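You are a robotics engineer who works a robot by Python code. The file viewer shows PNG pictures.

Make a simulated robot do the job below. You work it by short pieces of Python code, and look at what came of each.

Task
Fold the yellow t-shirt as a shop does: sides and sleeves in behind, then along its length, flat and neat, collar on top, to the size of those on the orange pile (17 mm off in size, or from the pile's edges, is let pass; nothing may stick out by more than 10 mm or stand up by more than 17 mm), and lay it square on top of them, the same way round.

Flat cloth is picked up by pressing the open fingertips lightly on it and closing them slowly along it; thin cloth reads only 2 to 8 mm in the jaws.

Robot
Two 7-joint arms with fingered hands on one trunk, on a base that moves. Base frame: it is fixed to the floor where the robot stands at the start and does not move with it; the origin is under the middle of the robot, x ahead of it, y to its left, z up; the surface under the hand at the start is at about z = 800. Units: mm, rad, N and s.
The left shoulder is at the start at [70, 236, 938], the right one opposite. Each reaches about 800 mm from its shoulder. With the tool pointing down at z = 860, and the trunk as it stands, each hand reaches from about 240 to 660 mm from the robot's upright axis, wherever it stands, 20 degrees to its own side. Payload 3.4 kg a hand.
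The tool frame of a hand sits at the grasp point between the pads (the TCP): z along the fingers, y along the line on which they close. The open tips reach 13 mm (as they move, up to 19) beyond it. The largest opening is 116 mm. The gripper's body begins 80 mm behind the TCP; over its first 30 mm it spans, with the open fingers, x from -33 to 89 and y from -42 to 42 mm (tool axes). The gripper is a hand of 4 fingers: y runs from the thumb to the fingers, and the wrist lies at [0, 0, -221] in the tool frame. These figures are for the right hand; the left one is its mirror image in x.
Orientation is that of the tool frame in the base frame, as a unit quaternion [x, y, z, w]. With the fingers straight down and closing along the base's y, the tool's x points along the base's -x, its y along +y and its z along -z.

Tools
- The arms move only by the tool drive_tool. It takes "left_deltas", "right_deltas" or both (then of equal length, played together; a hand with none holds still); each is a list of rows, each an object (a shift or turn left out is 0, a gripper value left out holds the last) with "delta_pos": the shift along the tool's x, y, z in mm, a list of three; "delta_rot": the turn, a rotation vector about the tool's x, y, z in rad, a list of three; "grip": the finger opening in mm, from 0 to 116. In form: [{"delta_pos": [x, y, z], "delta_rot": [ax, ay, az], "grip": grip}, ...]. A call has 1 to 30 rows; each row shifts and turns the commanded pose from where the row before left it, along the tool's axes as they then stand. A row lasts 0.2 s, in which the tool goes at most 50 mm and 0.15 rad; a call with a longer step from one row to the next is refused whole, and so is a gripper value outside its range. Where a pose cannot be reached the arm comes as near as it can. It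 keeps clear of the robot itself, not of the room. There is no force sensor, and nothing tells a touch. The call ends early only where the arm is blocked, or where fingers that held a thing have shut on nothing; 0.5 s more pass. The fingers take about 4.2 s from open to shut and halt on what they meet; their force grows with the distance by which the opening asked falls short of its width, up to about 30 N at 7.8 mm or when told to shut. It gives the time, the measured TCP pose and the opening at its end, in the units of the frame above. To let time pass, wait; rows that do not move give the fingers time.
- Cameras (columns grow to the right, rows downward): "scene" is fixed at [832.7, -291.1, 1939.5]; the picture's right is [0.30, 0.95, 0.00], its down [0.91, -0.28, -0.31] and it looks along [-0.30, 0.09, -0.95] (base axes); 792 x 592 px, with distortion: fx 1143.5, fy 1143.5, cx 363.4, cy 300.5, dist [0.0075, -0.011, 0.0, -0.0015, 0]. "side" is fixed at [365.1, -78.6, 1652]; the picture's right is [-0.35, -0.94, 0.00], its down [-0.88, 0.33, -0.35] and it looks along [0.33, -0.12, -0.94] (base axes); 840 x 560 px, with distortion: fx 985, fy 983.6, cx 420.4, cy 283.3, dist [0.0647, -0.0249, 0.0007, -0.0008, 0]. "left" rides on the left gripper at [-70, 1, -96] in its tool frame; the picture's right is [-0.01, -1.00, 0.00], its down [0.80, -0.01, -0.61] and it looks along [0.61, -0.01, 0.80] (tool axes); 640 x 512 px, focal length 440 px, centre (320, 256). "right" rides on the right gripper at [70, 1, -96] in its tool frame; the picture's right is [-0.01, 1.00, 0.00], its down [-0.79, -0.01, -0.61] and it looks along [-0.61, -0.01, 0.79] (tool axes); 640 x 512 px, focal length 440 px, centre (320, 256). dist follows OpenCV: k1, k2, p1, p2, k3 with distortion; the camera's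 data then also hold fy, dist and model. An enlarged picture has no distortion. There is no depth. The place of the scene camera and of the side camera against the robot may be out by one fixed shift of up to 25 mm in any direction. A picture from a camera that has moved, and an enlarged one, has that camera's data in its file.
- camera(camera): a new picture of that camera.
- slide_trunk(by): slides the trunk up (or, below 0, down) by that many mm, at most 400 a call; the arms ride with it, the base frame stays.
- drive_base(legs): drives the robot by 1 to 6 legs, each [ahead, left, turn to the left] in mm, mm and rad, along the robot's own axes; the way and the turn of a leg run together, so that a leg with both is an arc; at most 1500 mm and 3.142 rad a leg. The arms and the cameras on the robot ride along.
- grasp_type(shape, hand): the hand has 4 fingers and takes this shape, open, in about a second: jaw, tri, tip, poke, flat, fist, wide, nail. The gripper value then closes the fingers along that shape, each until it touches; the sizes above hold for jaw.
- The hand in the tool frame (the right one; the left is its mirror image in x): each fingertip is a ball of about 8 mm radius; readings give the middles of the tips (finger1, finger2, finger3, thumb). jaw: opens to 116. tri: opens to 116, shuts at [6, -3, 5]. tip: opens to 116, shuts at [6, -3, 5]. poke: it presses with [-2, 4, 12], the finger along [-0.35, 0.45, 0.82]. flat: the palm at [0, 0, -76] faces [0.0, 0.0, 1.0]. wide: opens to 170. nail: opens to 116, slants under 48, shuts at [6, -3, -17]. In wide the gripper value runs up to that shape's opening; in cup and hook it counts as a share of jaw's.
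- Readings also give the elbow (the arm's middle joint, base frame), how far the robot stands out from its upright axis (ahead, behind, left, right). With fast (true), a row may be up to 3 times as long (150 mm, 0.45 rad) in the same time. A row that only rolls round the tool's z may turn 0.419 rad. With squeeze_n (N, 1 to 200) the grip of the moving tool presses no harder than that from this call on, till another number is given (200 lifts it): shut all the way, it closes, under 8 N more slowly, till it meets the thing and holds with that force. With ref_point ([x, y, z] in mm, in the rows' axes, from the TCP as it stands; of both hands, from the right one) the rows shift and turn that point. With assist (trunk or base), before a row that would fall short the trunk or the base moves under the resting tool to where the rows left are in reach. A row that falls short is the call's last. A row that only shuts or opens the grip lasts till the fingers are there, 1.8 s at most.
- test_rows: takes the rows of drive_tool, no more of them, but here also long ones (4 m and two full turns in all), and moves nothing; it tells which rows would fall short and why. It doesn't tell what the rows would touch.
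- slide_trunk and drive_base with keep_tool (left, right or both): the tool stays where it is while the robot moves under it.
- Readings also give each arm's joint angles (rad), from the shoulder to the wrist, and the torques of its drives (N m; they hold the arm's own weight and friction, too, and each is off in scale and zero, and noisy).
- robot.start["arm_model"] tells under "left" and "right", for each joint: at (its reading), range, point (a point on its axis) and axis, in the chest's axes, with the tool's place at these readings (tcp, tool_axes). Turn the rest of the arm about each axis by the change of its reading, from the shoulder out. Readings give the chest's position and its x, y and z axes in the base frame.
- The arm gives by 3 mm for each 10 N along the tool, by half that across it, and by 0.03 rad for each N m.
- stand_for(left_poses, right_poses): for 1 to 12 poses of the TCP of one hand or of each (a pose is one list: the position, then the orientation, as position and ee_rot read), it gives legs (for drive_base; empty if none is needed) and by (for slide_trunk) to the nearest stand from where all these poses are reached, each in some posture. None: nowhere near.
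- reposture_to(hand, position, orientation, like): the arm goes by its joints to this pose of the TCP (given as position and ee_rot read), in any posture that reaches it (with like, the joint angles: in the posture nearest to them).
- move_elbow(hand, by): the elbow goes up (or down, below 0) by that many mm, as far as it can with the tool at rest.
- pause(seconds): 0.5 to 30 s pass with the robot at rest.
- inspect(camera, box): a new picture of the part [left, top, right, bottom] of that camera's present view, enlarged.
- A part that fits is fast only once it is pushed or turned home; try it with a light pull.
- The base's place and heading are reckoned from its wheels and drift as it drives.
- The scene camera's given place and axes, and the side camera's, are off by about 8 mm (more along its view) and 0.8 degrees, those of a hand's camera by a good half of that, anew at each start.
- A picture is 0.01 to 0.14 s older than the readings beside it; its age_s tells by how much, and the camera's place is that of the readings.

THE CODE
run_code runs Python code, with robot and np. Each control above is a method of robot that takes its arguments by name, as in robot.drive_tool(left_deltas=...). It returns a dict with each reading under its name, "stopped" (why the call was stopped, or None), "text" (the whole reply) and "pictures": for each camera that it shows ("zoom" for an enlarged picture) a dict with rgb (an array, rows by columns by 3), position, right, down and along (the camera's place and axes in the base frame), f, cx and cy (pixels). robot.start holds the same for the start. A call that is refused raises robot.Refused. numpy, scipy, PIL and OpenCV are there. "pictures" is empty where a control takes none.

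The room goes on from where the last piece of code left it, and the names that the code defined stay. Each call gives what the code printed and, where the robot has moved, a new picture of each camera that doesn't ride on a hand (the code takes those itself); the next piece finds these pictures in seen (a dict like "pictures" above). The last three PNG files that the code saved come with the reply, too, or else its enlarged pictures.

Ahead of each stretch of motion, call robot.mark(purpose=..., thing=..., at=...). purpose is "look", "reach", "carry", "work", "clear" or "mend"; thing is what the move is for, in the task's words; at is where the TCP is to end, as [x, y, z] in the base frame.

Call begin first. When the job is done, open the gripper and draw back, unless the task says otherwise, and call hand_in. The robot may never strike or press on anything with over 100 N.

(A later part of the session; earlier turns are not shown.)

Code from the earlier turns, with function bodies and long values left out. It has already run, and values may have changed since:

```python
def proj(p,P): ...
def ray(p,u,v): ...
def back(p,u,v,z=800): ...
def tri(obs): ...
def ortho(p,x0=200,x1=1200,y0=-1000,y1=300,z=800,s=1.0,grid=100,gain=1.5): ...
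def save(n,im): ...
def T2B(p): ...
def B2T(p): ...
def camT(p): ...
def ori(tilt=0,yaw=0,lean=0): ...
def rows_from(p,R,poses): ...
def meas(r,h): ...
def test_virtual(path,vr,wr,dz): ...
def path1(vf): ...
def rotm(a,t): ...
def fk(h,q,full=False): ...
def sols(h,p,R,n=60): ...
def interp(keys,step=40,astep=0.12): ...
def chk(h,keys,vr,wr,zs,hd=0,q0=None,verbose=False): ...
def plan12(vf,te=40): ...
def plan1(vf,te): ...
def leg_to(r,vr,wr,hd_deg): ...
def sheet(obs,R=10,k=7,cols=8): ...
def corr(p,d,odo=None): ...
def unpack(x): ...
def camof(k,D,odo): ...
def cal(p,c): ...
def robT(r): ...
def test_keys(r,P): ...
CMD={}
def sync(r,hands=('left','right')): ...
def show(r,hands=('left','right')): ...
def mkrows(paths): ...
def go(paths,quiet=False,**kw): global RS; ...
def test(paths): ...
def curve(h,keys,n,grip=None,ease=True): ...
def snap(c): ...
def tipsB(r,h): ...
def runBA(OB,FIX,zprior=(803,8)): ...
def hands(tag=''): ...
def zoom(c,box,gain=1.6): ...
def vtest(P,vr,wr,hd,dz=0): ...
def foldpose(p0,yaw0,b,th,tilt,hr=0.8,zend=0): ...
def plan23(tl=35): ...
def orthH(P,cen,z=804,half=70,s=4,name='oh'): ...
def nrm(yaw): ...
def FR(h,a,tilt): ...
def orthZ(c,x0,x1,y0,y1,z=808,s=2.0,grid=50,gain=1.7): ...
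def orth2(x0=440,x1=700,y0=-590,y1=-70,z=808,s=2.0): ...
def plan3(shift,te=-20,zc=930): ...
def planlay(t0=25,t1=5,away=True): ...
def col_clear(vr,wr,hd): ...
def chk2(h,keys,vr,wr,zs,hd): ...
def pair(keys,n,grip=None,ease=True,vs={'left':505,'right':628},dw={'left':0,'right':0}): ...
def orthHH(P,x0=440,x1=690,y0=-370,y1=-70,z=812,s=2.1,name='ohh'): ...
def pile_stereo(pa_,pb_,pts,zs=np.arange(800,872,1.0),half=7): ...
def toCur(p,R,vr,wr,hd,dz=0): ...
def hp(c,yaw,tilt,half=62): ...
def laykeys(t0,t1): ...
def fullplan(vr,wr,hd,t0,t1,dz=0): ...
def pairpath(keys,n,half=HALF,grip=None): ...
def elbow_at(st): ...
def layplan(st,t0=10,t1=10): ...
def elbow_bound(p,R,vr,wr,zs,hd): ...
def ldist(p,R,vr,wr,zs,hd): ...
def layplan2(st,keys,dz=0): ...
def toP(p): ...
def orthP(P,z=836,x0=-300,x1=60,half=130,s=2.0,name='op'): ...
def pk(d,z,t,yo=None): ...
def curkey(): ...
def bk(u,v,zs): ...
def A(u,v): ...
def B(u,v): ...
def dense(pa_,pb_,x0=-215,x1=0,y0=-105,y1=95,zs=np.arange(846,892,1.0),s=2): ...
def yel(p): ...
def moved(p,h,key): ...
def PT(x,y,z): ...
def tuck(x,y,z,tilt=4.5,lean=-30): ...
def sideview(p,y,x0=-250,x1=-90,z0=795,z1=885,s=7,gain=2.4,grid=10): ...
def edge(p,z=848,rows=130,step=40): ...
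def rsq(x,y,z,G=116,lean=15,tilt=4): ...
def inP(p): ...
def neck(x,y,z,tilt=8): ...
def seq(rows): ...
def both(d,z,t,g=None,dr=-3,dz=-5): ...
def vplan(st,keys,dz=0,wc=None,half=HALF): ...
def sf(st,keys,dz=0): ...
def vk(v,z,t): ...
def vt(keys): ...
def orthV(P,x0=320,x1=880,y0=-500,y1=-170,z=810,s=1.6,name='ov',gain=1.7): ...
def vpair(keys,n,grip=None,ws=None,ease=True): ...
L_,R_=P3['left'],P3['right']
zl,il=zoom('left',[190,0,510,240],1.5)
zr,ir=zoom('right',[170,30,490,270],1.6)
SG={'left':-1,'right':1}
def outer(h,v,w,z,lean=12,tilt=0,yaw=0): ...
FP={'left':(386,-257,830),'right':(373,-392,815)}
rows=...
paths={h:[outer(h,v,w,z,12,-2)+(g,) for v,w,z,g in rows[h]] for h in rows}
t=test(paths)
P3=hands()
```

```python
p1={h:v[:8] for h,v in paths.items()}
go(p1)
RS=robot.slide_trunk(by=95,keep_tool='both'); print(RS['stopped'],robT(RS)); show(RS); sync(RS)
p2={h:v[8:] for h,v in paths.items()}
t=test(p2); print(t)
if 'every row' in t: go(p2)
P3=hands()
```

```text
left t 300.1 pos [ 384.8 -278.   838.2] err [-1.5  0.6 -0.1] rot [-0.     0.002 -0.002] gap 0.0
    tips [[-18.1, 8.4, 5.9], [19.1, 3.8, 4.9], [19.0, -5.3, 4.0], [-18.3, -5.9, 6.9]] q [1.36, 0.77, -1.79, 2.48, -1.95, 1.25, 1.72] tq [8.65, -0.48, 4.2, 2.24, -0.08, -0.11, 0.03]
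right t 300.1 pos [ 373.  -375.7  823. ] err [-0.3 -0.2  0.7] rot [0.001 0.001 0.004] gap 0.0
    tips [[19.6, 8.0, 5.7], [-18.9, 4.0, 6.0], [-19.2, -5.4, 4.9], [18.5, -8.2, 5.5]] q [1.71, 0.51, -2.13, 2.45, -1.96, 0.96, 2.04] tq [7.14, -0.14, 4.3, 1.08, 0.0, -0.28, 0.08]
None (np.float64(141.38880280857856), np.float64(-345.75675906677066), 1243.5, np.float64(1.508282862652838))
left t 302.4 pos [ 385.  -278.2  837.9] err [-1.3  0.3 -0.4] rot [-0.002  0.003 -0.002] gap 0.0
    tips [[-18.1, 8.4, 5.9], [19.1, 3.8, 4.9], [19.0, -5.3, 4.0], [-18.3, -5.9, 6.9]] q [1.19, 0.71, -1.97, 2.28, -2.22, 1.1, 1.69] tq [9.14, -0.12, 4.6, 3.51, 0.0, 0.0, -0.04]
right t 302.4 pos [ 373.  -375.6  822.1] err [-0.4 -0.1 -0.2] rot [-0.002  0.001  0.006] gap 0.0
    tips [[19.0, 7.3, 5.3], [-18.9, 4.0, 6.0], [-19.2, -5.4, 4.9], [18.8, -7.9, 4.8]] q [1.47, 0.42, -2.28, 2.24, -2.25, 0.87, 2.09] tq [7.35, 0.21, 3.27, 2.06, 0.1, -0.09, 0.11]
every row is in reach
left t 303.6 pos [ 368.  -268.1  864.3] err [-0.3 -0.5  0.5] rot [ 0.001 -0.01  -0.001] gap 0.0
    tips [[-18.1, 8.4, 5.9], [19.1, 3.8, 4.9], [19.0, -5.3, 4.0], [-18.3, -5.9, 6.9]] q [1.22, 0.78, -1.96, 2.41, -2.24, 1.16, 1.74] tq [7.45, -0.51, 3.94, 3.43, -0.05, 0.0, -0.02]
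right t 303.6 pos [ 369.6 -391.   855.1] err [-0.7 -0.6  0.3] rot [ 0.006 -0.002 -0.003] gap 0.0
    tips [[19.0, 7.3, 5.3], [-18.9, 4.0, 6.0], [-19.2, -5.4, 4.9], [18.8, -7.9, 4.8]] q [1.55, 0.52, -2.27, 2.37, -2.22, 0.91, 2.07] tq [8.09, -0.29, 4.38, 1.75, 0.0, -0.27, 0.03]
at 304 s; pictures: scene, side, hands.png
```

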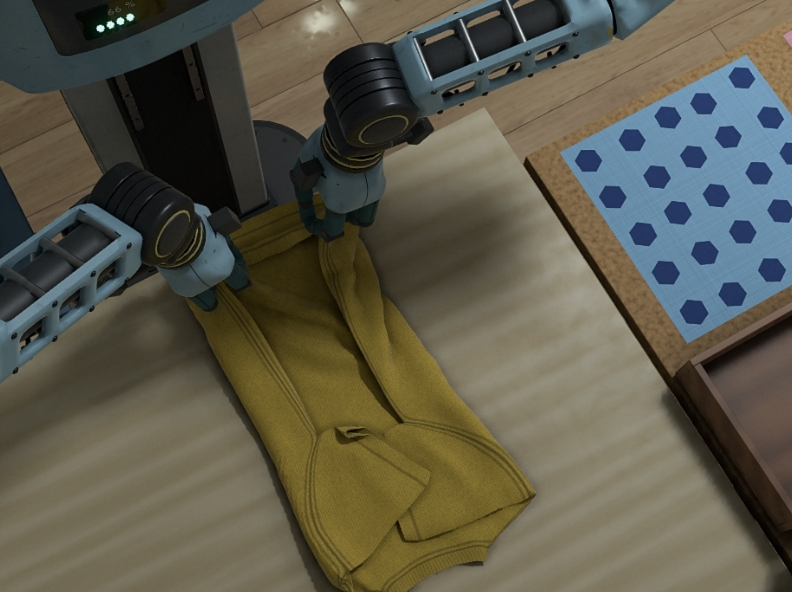

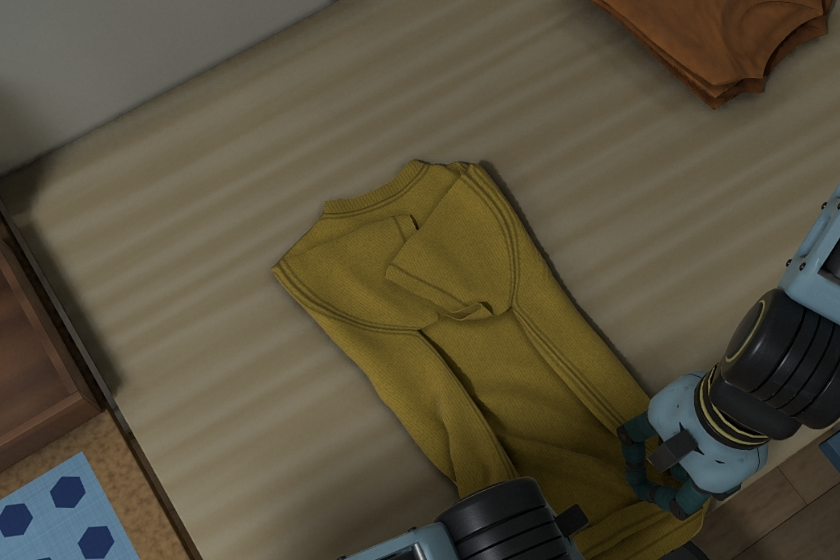

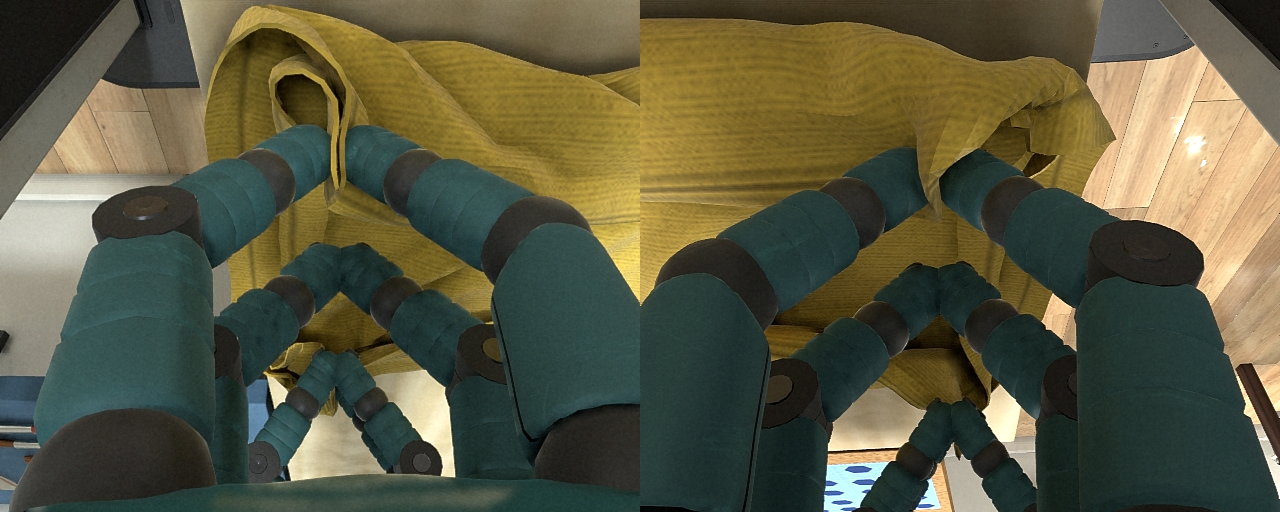

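```python
robot.mark(purpose='mend',thing='yellow t-shirt, spread the hem straight',at=T2B(outer('left',322,-180,836,0,-6)[0]).tolist())
paths={'left':curve('left',[outer('left',342,-228,862,6,-4),outer('left',326,-195,850,2,-6),outer('left',320,-178,834,0,-7)],11),
       'right':curve('right',[outer('right',372,-432,858,6,-3),outer('right',378,-462,848,2,-4),outer('right',382,-478,834,0,-4)],11)}
t=test(paths); print(t)
if 'every row' in t: go(paths)
P3=hands(); orthV([snap('side'),snap('scene')],x0=270,x1=790,y0=-540,y1=-120,s=1.5)
```

```text
every row is in reach
left t 307.6 pos [ 320.9 -197.9  838.8] err [ 0.3 -0.9 -0.2] rot [ 0.003 -0.007  0.005] gap 0.0
    tips [[-18.1, 8.4, 5.9], [19.1, 3.8, 4.9], [19.0, -5.3, 4.0], [-18.3, -5.9, 6.9]] q [1.22, 0.85, -2.11, 2.46, -2.25, 1.28, 1.74] tq [6.45, 0.17, 2.25, 3.54, 0.57, 0.74, -0.05]
right t 307.6 pos [ 382.2 -459.2  838.7] err [-0.2 -0.2 -0.3] rot [ 0.001 -0.005 -0.008] gap 0.0
    tips [[19.0, 7.3, 5.3], [-18.9, 4.0, 6.0], [-19.2, -5.4, 4.9], [18.8, -7.9, 4.8]] q [1.49, 0.66, -2.24, 2.33, -2.1, 1.1, 1.84] tq [7.49, 0.92, 3.64, 1.19, -0.05, 0.66, 0.04]
at 308 s; pictures: scene, side, hands.png, ov.png
```

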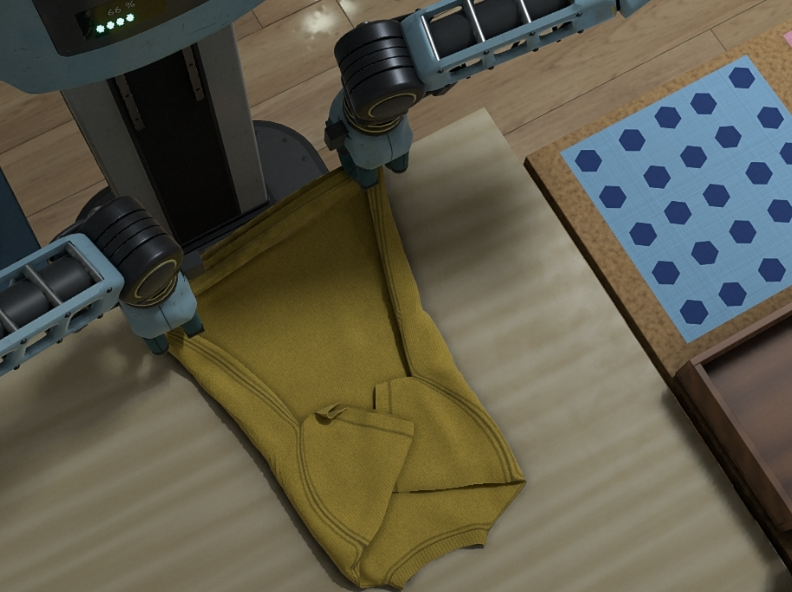

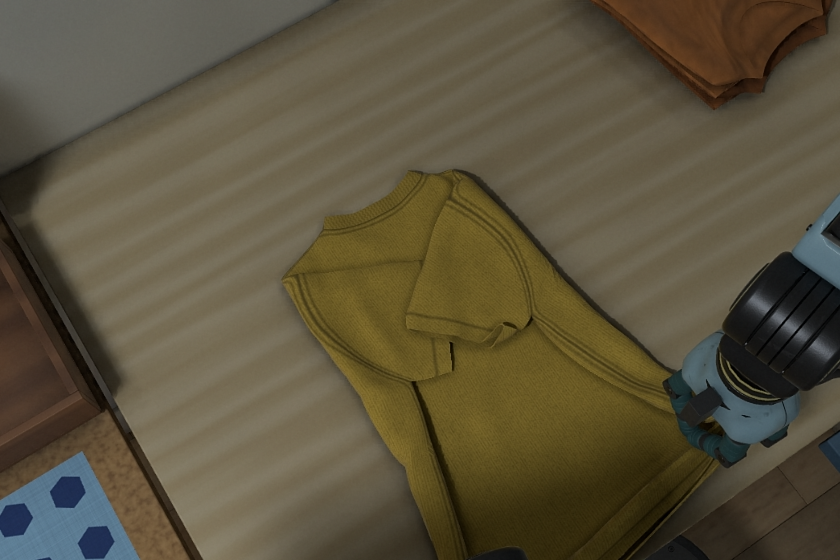

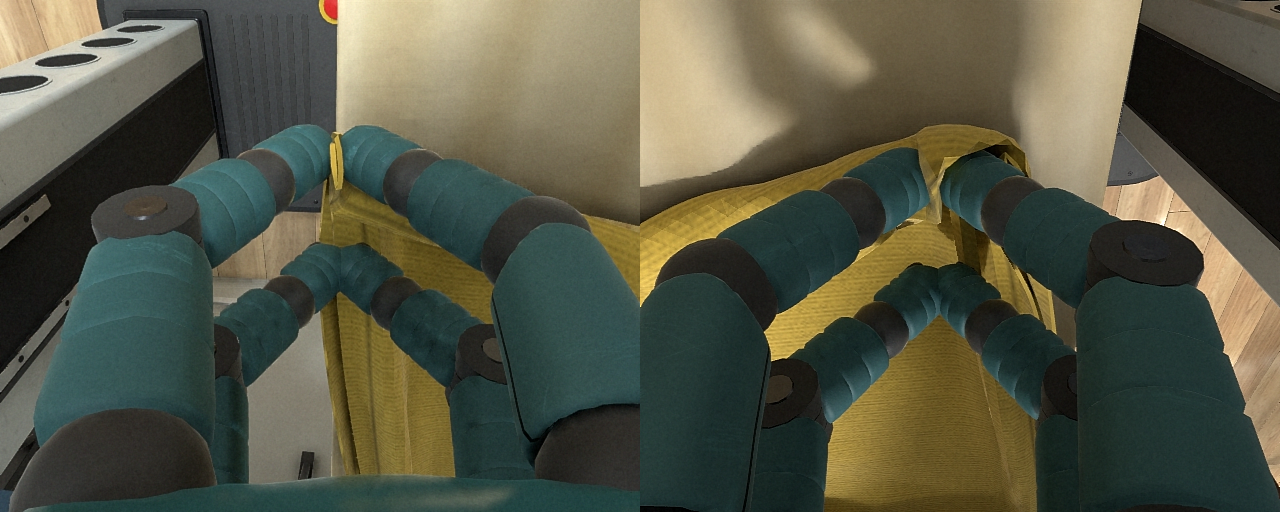

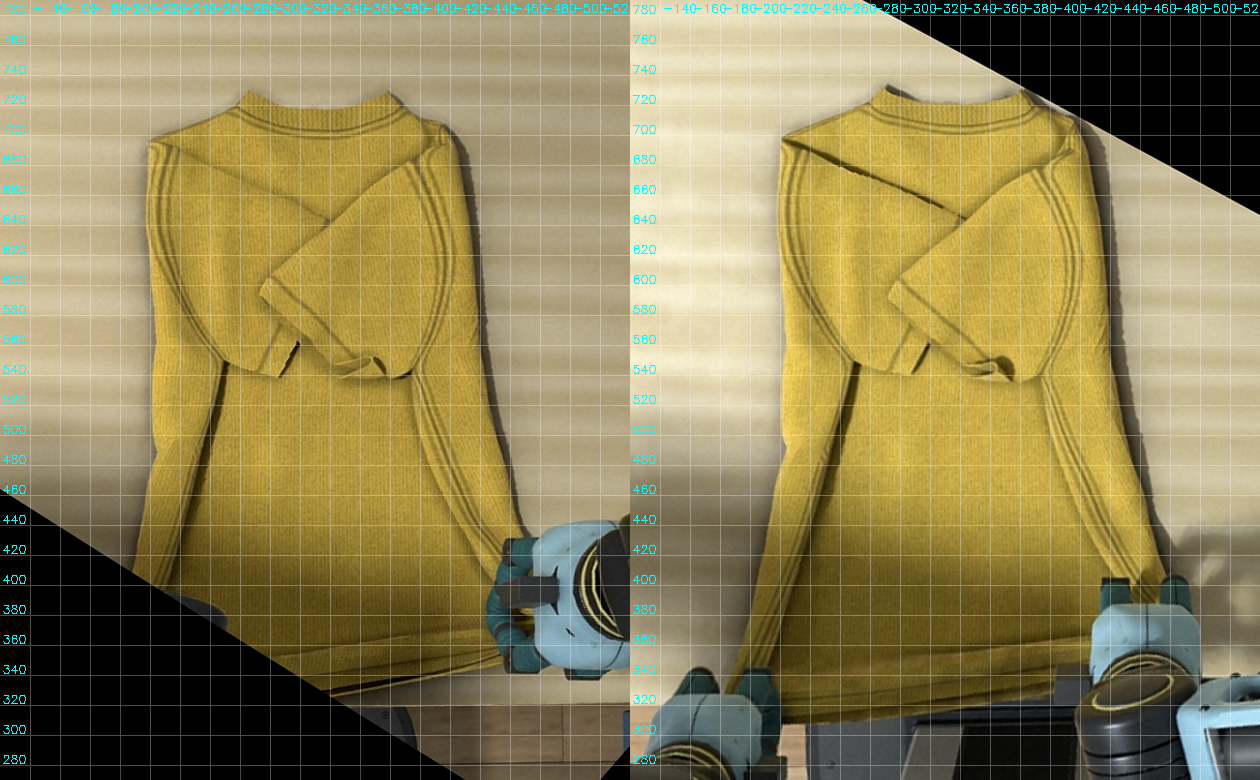

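```python
paths={'left':curve('left',[outer('left',305,-180,831,-3,-11),outer('left',288,-184,826,-5,-15)],7),
       'right':curve('right',[outer('right',366,-476,831,0,-6),outer('right',350,-475,826,0,-8)],7)}
t=test(paths); print(t)
if 'every row' in t: go(paths)
P3=hands(); orthV([snap('side'),snap('scene')],x0=250,x1=770,y0=-540,y1=-120,s=1.5)
```

```text
every row is in reach
left t 309.5 pos [ 289.  -204.2  828.8] err [ 0.2 -0.8 -0.4] rot [ 0.006 -0.005  0.003] gap 0.0
    tips [[-18.1, 8.4, 5.9], [19.1, 3.8, 4.9], [19.0, -5.3, 4.0], [-18.3, -5.9, 6.9]] q [1.16, 0.71, -2.09, 2.37, -2.1, 1.35, 1.76] tq [6.77, 0.29, 2.45, 4.63, 0.56, 0.44, -0.03]
right t 309.5 pos [ 350.1 -455.9  830.6] err [-0.6  0.1 -0.4] rot [-0.001 -0.009 -0.006] gap 0.0
    tips [[19.0, 7.3, 5.3], [-18.9, 4.0, 6.0], [-19.2, -5.4, 4.9], [18.8, -7.9, 4.8]] q [1.43, 0.63, -2.25, 2.34, -2.1, 1.1, 1.87] tq [6.9, 0.63, 3.27, 2.35, 0.01, 0.16, 0.05]
at 310 s; pictures: scene, side, hands.png, ov.png
```

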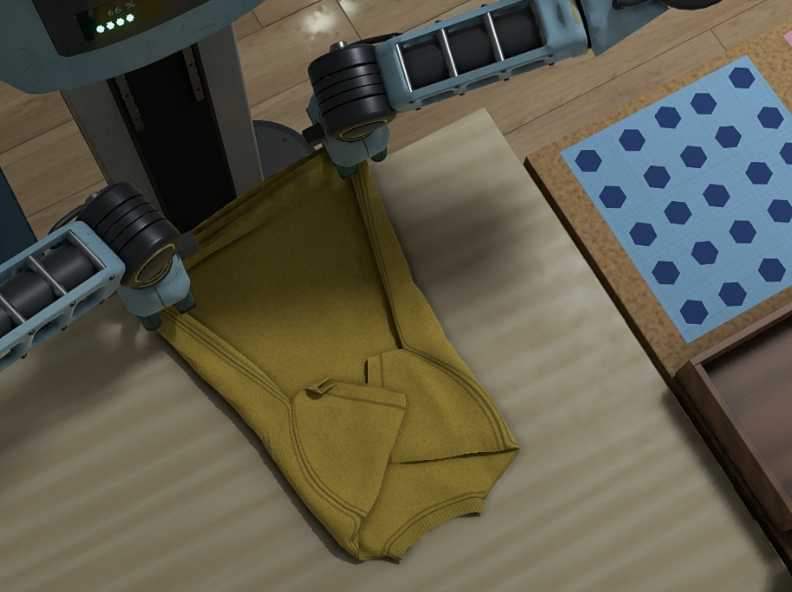

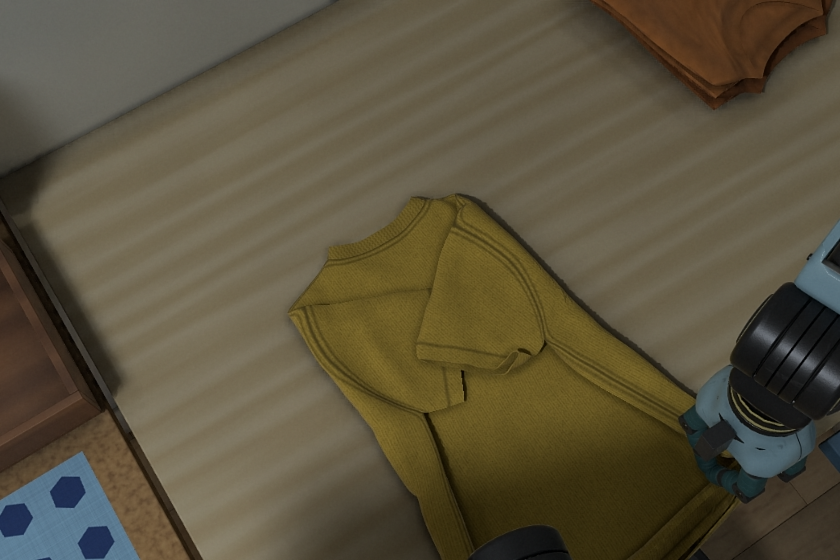

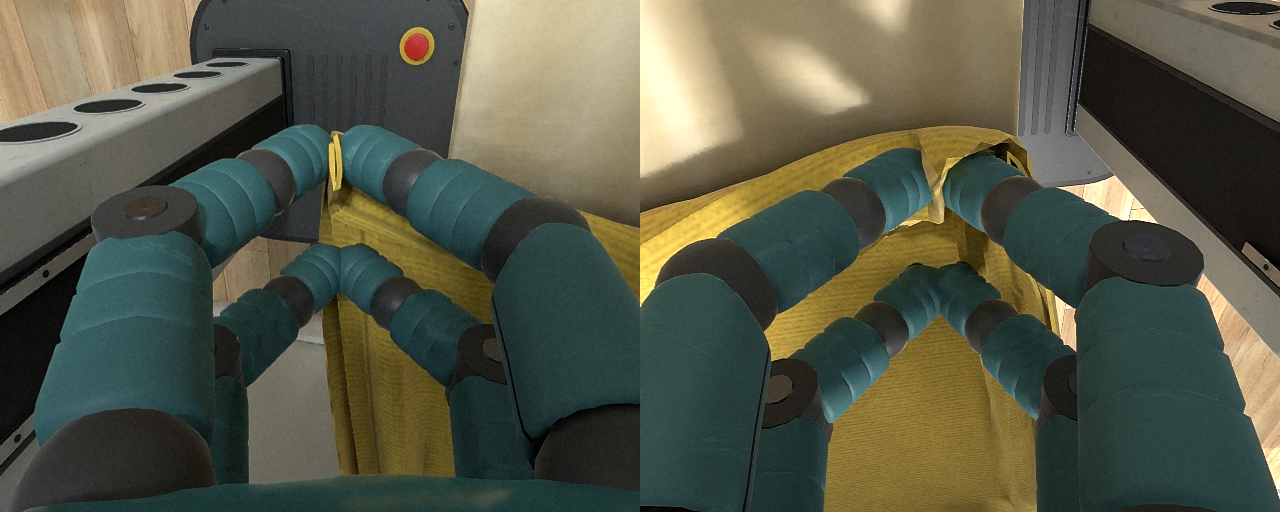

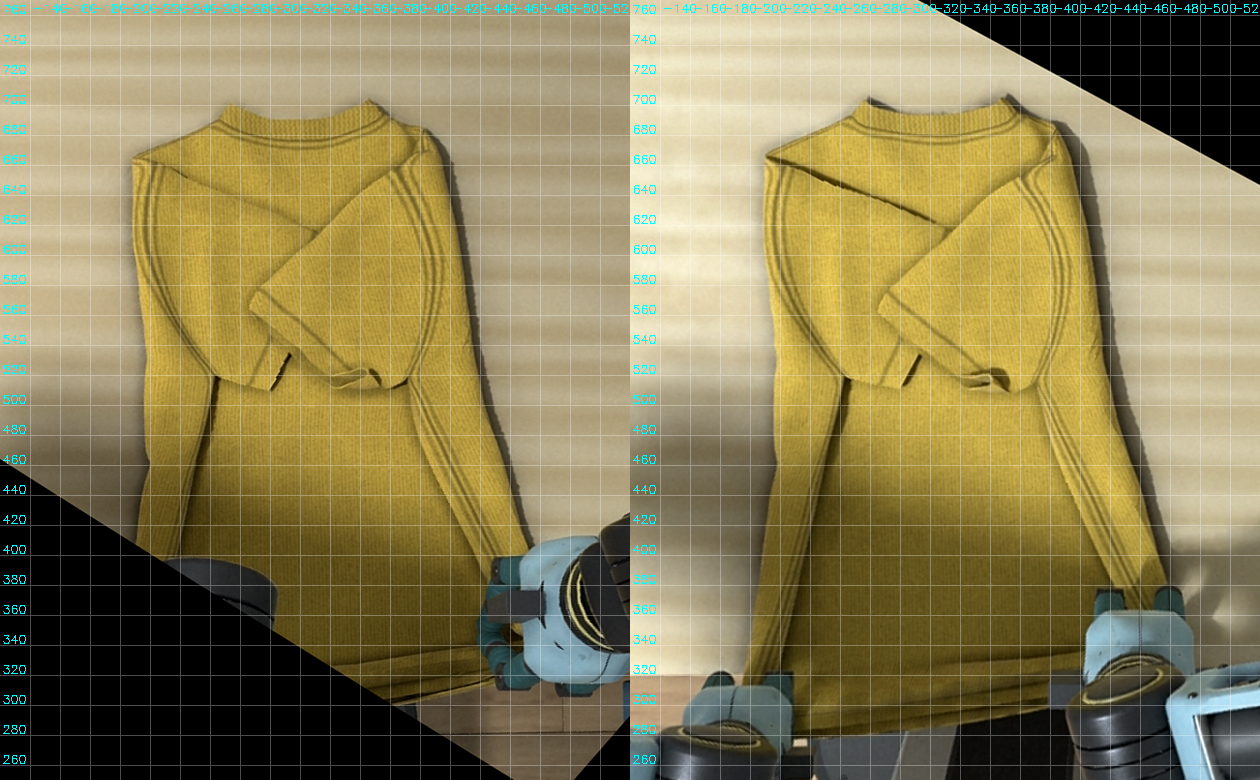

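```python
robot.mark(purpose='mend',thing='yellow t-shirt, let the hem hang over the edge to open it',at=T2B(outer('left',280,-180,800,-5,-17)[0]).tolist())
pl=curve('left',[outer('left',281,-184,812,-5,-17),outer('left',279,-184,797,-5,-17)],6)
pr=curve('right',[outer('right',338,-475,822,0,-9),outer('right',328,-475,817,0,-10)],6)
pl+=[outer('left',v,w,z,-5,-17)+(26,) for v,w,z in ((279,-184,796),(279,-183,796),(279,-181,797),(279,-177,799),(280,-170,806),(283,-165,822),(290,-165,845),(305,-172,868))]
pr+=[outer('right',v,w,z,0,-10)+(26,) for v,w,z in ((328,-475,817),(327,-476,817),(326,-478,818),(325,-482,820),(325,-488,826),(326,-492,838),(332,-490,855),(345,-484,872))]
paths={'left':pl,'right':pr}
t=test(paths); print(t)
if 'every row' in t: go(paths)
P3=hands(); orthV([snap('side'),snap('scene')],x0=230,x1=750,y0=-540,y1=-120,s=1.5)
```

```text
every row is in reach
left t 312.9 pos [ 305.9 -191.6  871.2] err [-0.1 -0.2  0. ] rot [ 0.005 -0.007 -0.001] gap 26.2
    tips [[-19.5, 21.5, 4.5], [18.8, 20.6, 4.8], [19.0, -22.1, 6.0], [-18.9, -20.7, 5.2]] q [1.28, 0.81, -2.02, 2.45, -1.92, 1.38, 1.66] tq [7.52, -0.2, 3.47, 3.26, 0.37, 0.19, -0.07]
right t 312.9 pos [ 344.8 -465.6  876.5] err [-1.  -0.6 -0.4] rot [ 0.001 -0.004 -0.007] gap 26.2
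    tips [[18.5, 21.1, 3.6], [-19.2, 21.2, 5.2], [-18.1, -21.1, 4.8], [19.4, -20.6, 5.5]] q [1.45, 0.78, -2.12, 2.47, -1.97, 1.22, 1.78] tq [7.06, 0.17, 4.24, 2.23, 0.07, -0.07, 0.09]
at 314 s; pictures: scene, side, hands.png, ov.png
```

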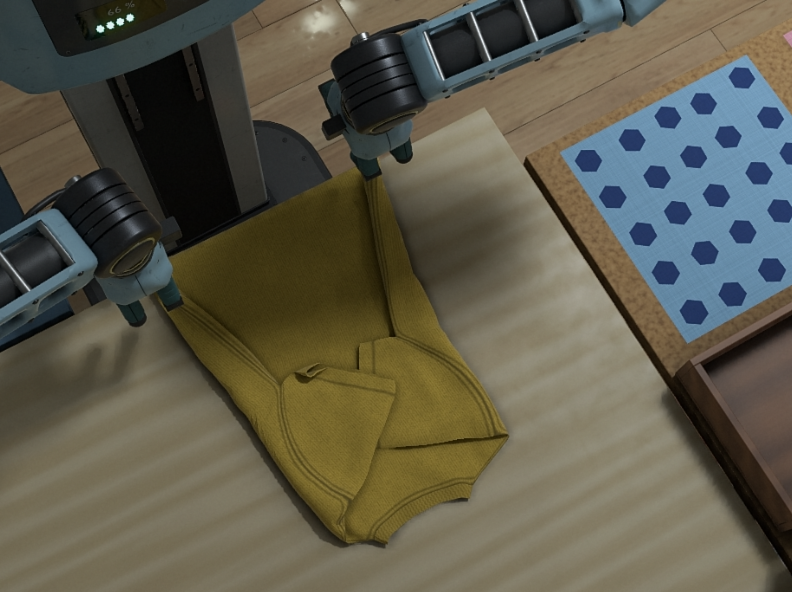

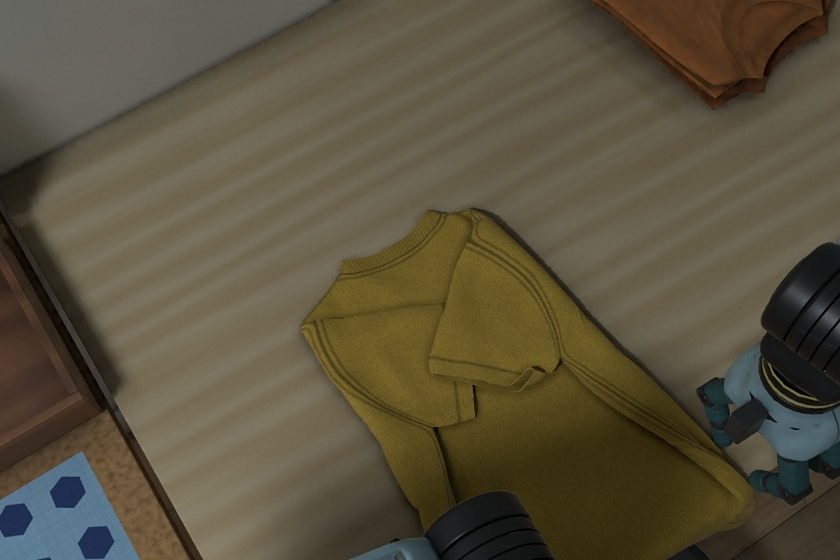

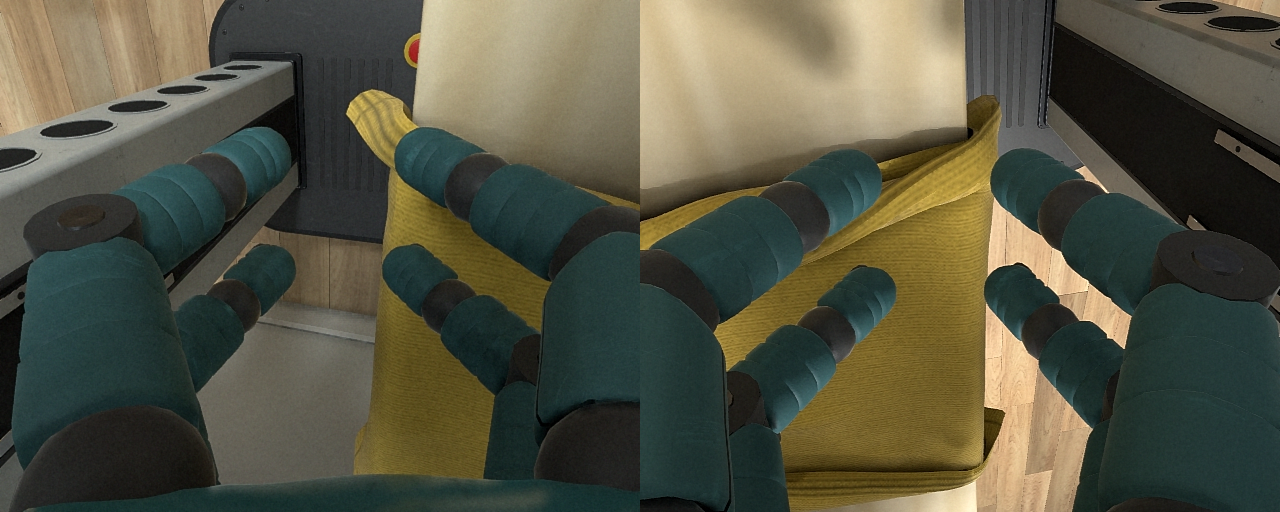

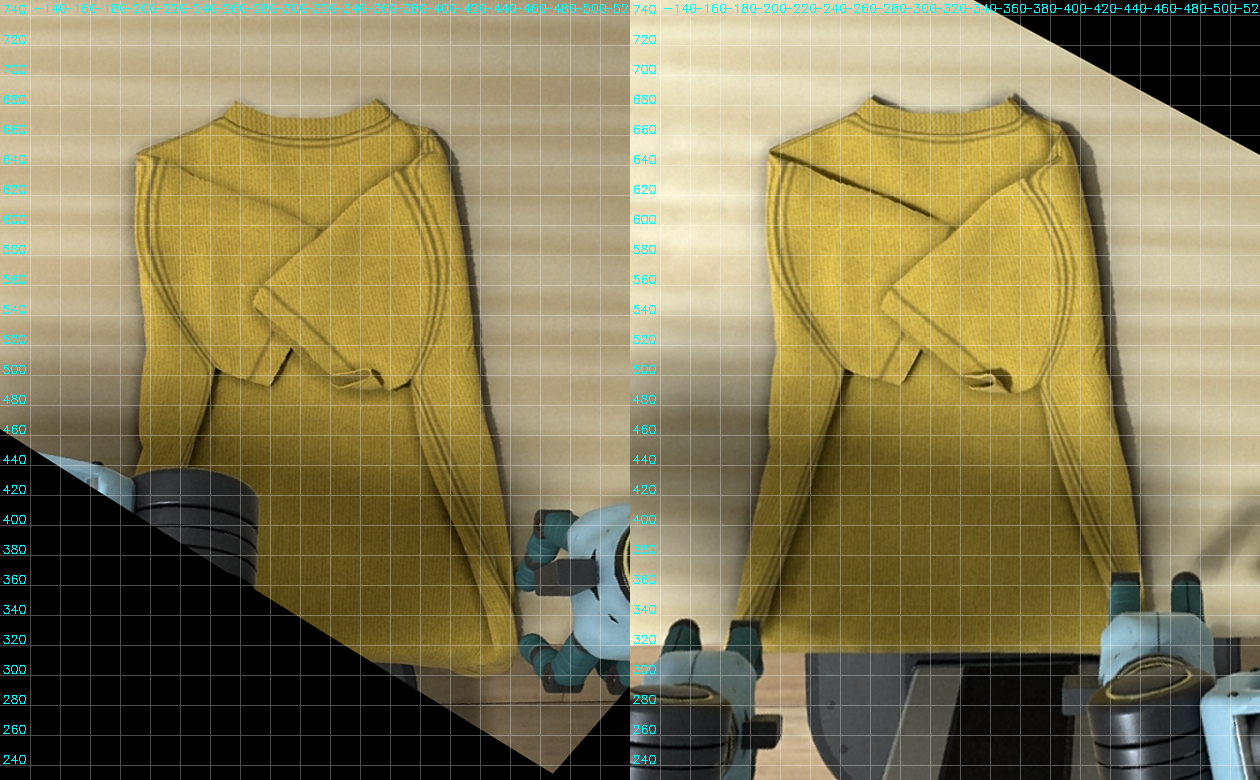

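```python
def near(v,w,zb,tilt=16,G=26,yaw=0):
    """the near fingertip pair with its underside at height zb"""
    R=ori(tilt,yaw); return (np.array([v,w,zb+8.0])-R@[0,G/2+8,5],R)
print(ori(16,0)[:,1],near(652,-255,802)[0])
DW={'left':-252,'right':-359}
robot.mark(purpose='mend',thing='yellow t-shirt, slide it back onto the table',at=T2B(near(762,-252,802)[0]).tolist())
paths={h:curve(h,[([520,(CMD[h][0][1]+DW[h])/2,890],ori(3,0)),near(645,DW[h],835),near(652,DW[h],812),near(652,DW[h],802.5)],17,26) for h in DW}
t=test({h:paths[h][::2]+[near(762,DW[h],802)] for h in DW}); print(t)
if 'every row' in t: go(paths)
P3=hands()
```

```text
[-0.961  0.    -0.276] [ 670.808 -255.     820.595]
right hand would fall short: row 10 (row 10: the arm is stretched; short by 6.0 mm and 0.0 rad; the last pose is in reach with the trunk moved by -50.0 mm; with assist the robot looks for a place from which the rows are in reach)
at 314 s; pictures: scene, side, hands.png
```

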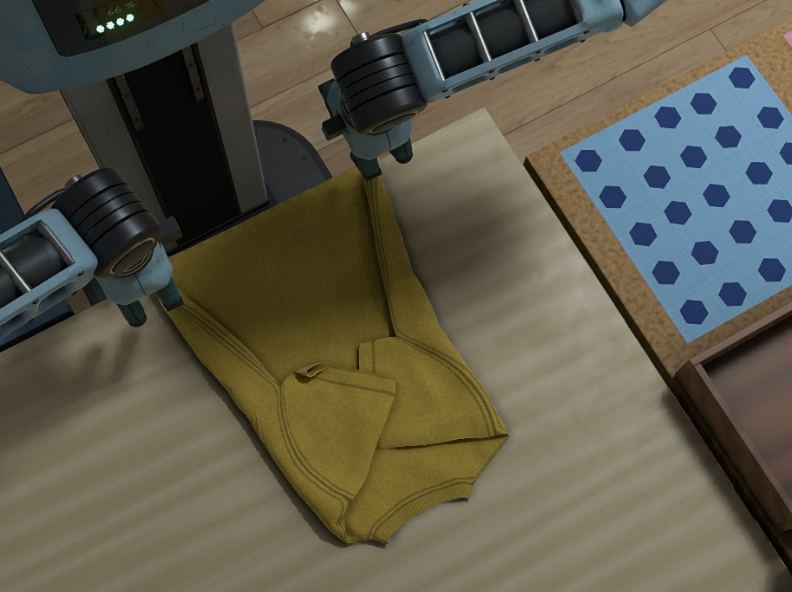

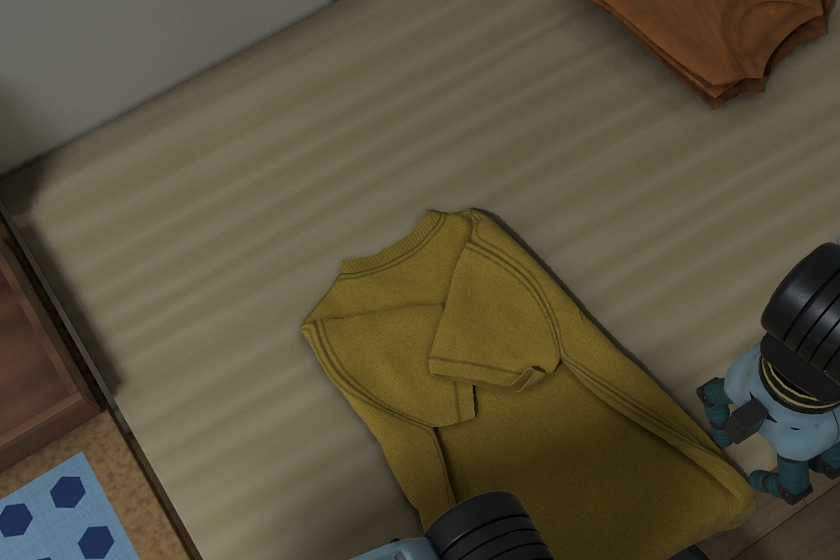

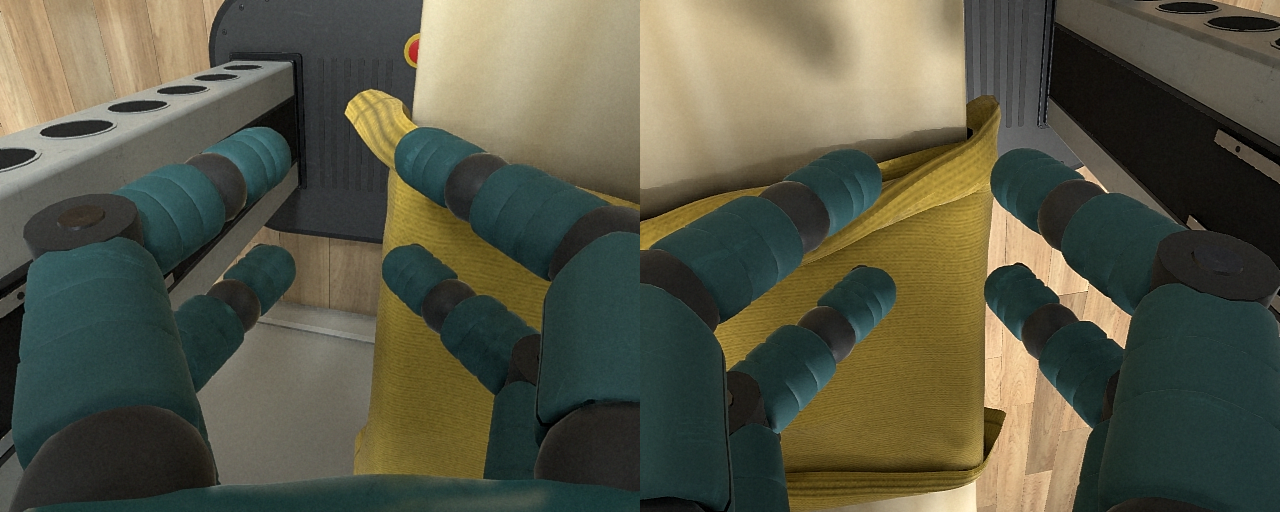

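```python
paths={h:curve(h,[([520,(CMD[h][0][1]+DW[h])/2,890],ori(4,0)),near(645,DW[h],835,18),near(652,DW[h],812,20),near(652,DW[h],802.5,20)],17,26) for h in DW}
t=test({h:paths[h][::2]+[near(764,DW[h],802,20)] for h in DW}); print(t)
if 'every row' in t: go(paths)
P3=hands()
```

```text
every row is in reach
left t 317.8 pos [ 670.3 -251.4  824.3] err [0.3 0.6 1.9] rot [ 0.003 -0.007  0.003] gap 26.1
    tips [[-19.5, 21.5, 4.5], [18.8, 20.6, 4.8], [19.1, -21.3, 5.2], [-18.9, -20.7, 5.2]] q [1.3, 0.41, -1.87, 1.49, -2.2, 1.03, 1.32] tq [13.33, -1.17, 5.63, 0.99, -0.57, -0.01, -0.01]
right t 317.8 pos [ 670.5 -360.7  823. ] err [ 0.5 -1.7  0.6] rot [ 0.006 -0.003 -0.005] gap 26.2
    tips [[18.5, 21.1, 3.6], [-19.2, 21.2, 5.2], [-18.1, -21.1, 4.8], [19.4, -20.6, 5.5]] q [1.37, 0.22, -2.0, 1.38, -2.1, 1.0, 1.47] tq [11.47, -0.36, 5.31, -0.01, -0.39, -0.2, 0.08]
at 318 s; pictures: scene, side, hands.png
```

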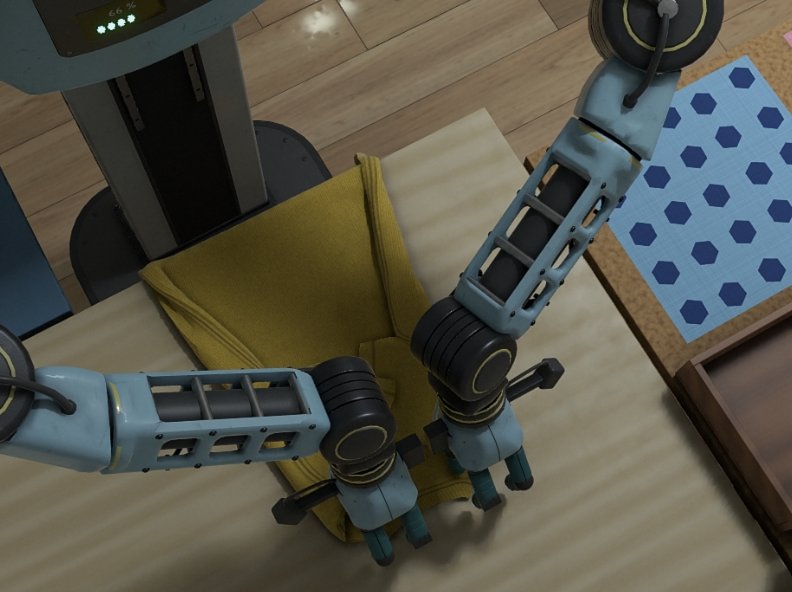

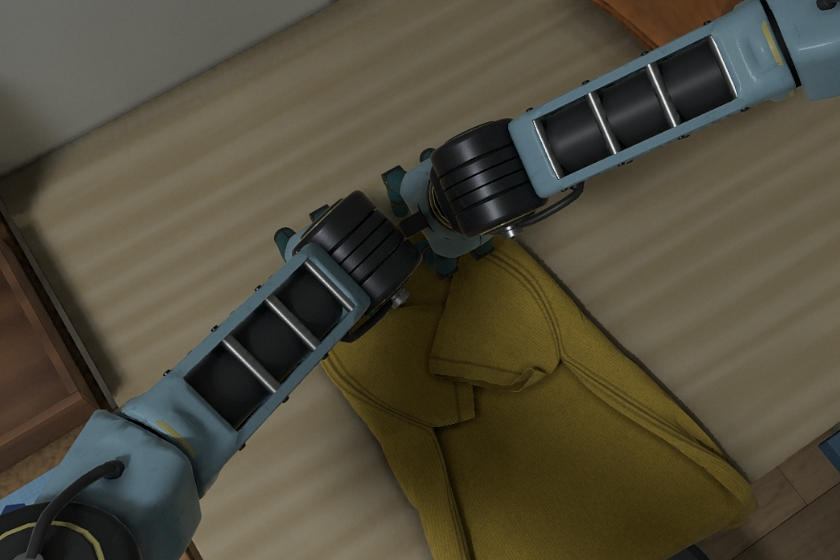

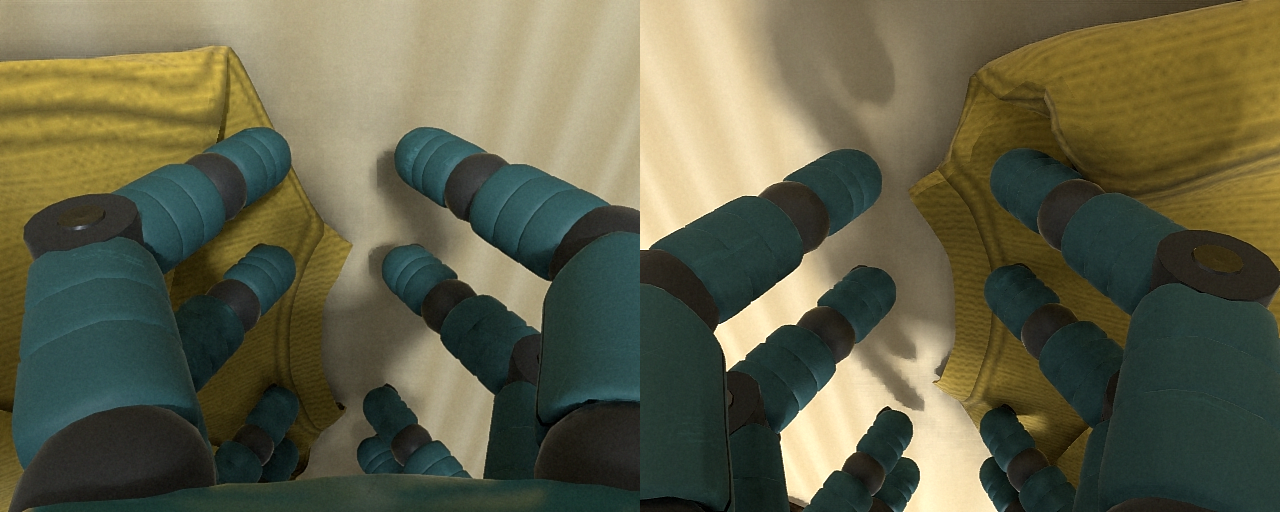

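```python
import linecache
show(RS)
```

```text
left t 317.8 pos [ 670.3 -251.4  824.3] err [0.3 0.6 1.9] rot [ 0.003 -0.007  0.003] gap 26.1
    tips [[-19.5, 21.5, 4.5], [18.8, 20.6, 4.8], [19.1, -21.3, 5.2], [-18.9, -20.7, 5.2]] q [1.3, 0.41, -1.87, 1.49, -2.2, 1.03, 1.32] tq [13.33, -1.17, 5.63, 0.99, -0.57, -0.01, -0.01]
right t 317.8 pos [ 670.5 -360.7  823. ] err [ 0.5 -1.7  0.6] rot [ 0.006 -0.003 -0.005] gap 26.2
    tips [[18.5, 21.1, 3.6], [-19.2, 21.2, 5.2], [-18.1, -21.1, 4.8], [19.4, -20.6, 5.5]] q [1.37, 0.22, -2.0, 1.38, -2.1, 1.0, 1.47] tq [11.47, -0.36, 5.31, -0.01, -0.39, -0.2, 0.08]
at 318 s; pictures: none, as the robot has not moved
```

```python
Ps=[snap('side'),snap('scene')]
orthV(Ps,x0=200,x1=880,y0=-520,y1=-100,z=803,s=1.4)
save('raw',np.clip(np.hstack([Ps[0]['rgb'][:560],Ps[1]['rgb'][:560]])*1.4,0,255).astype(np.uint8))
_=hands()
```

```text
at 318 s; pictures: ov.png, raw.png, hands.png
```

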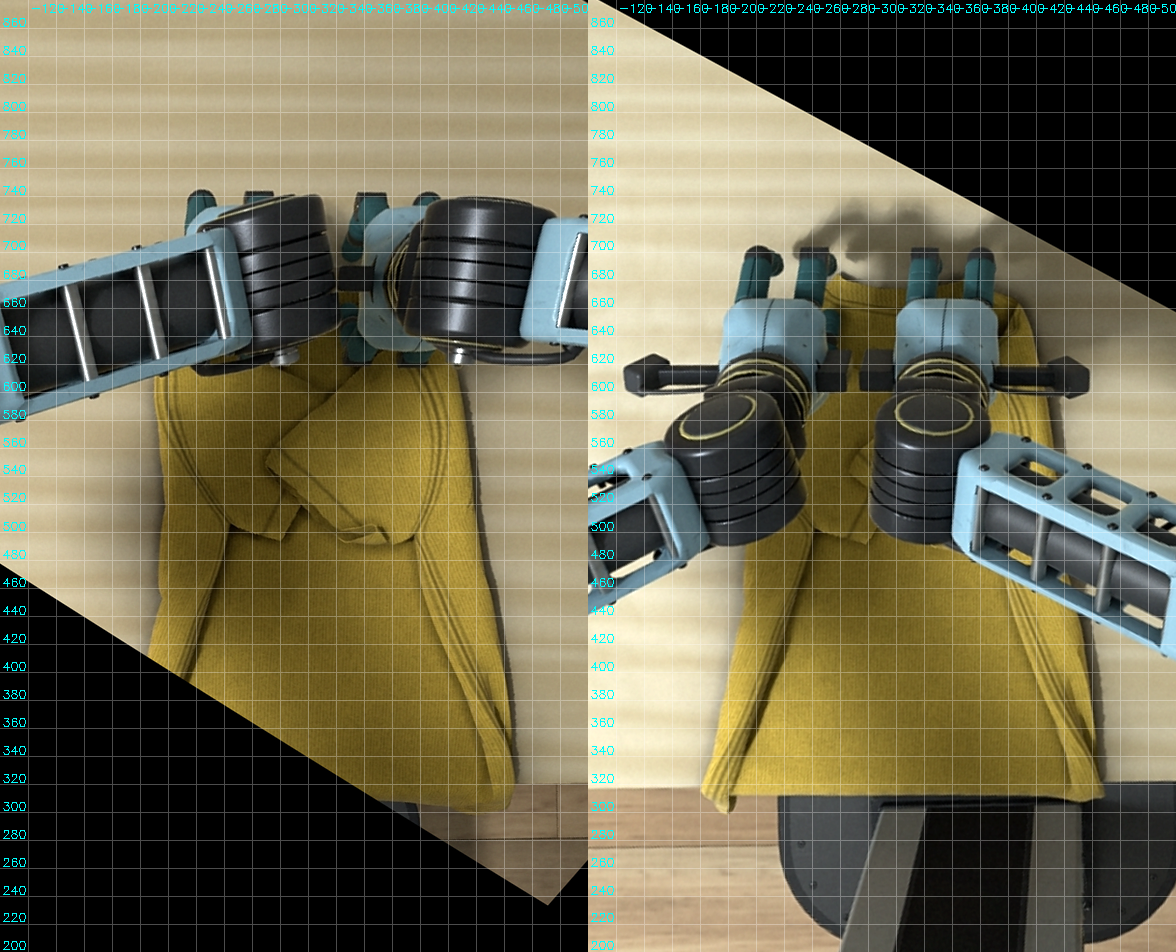

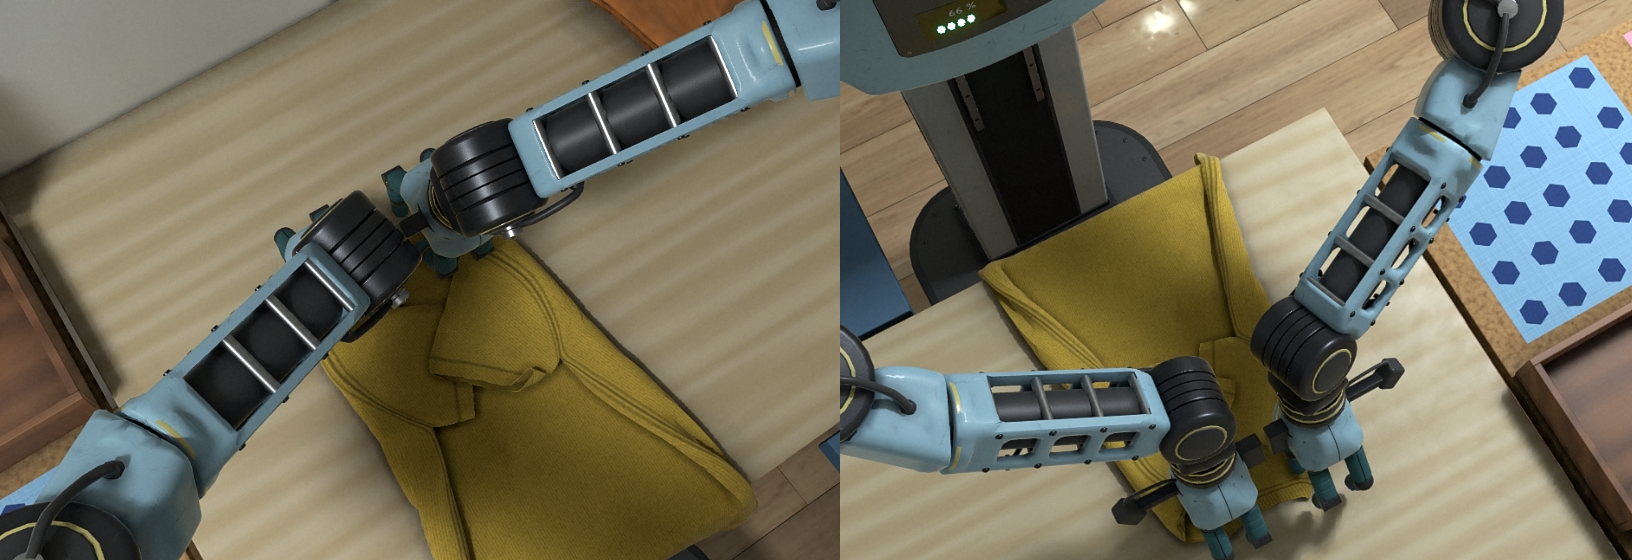

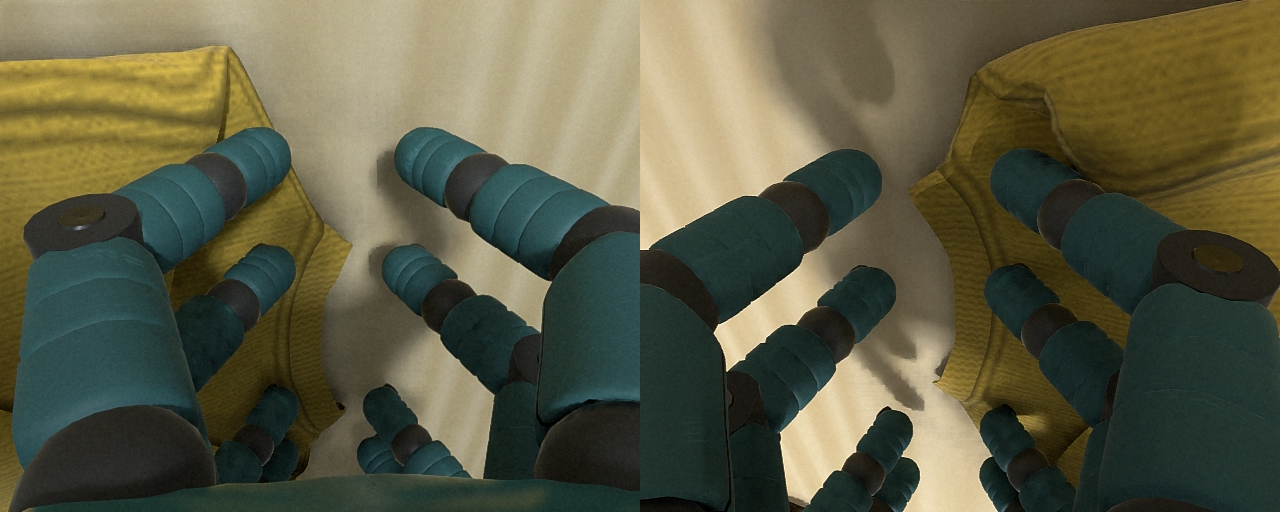

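```python
robot.mark(purpose='mend',thing='yellow t-shirt',at=T2B(near(764,DW['right'],801.3,20)[0]).tolist())
paths={h:curve(h,[near(653,DW[h],801.2,20),near(692,DW[h],801.2,20)],7) for h in DW}
go(paths)
Ps=[snap('side'),snap('scene')]
orthV(Ps,x0=200,x1=880,y0=-520,y1=-100,z=803,s=1.4)
_=hands()
```

```text
left t 319.7 pos [ 709.7 -251.2  823.3] err [-0.4  0.8  2.2] rot [ 0.003 -0.007  0.003] gap 26.2
    tips [[-19.5, 21.5, 4.5], [18.8, 20.6, 4.8], [19.1, -21.3, 5.2], [-18.9, -20.7, 5.2]] q [1.28, 0.33, -1.84, 1.28, -2.11, 0.98, 1.17] tq [14.54, -0.66, 5.21, 0.73, -0.57, -0.08, 0.07]
right t 319.7 pos [ 710.  -360.7  822.7] err [-0.1 -1.7  1.6] rot [ 0.003 -0.003 -0.007] gap 25.8
    tips [[19.3, 20.9, 5.2], [-19.2, 21.2, 5.2], [-18.1, -21.1, 4.8], [19.4, -20.6, 5.5]] q [1.34, 0.16, -1.96, 1.17, -2.01, 0.96, 1.3] tq [11.31, -1.13, 4.87, -0.62, -0.31, -0.31, 0.04]
at 321 s; pictures: scene, side, ov.png, hands.png
```

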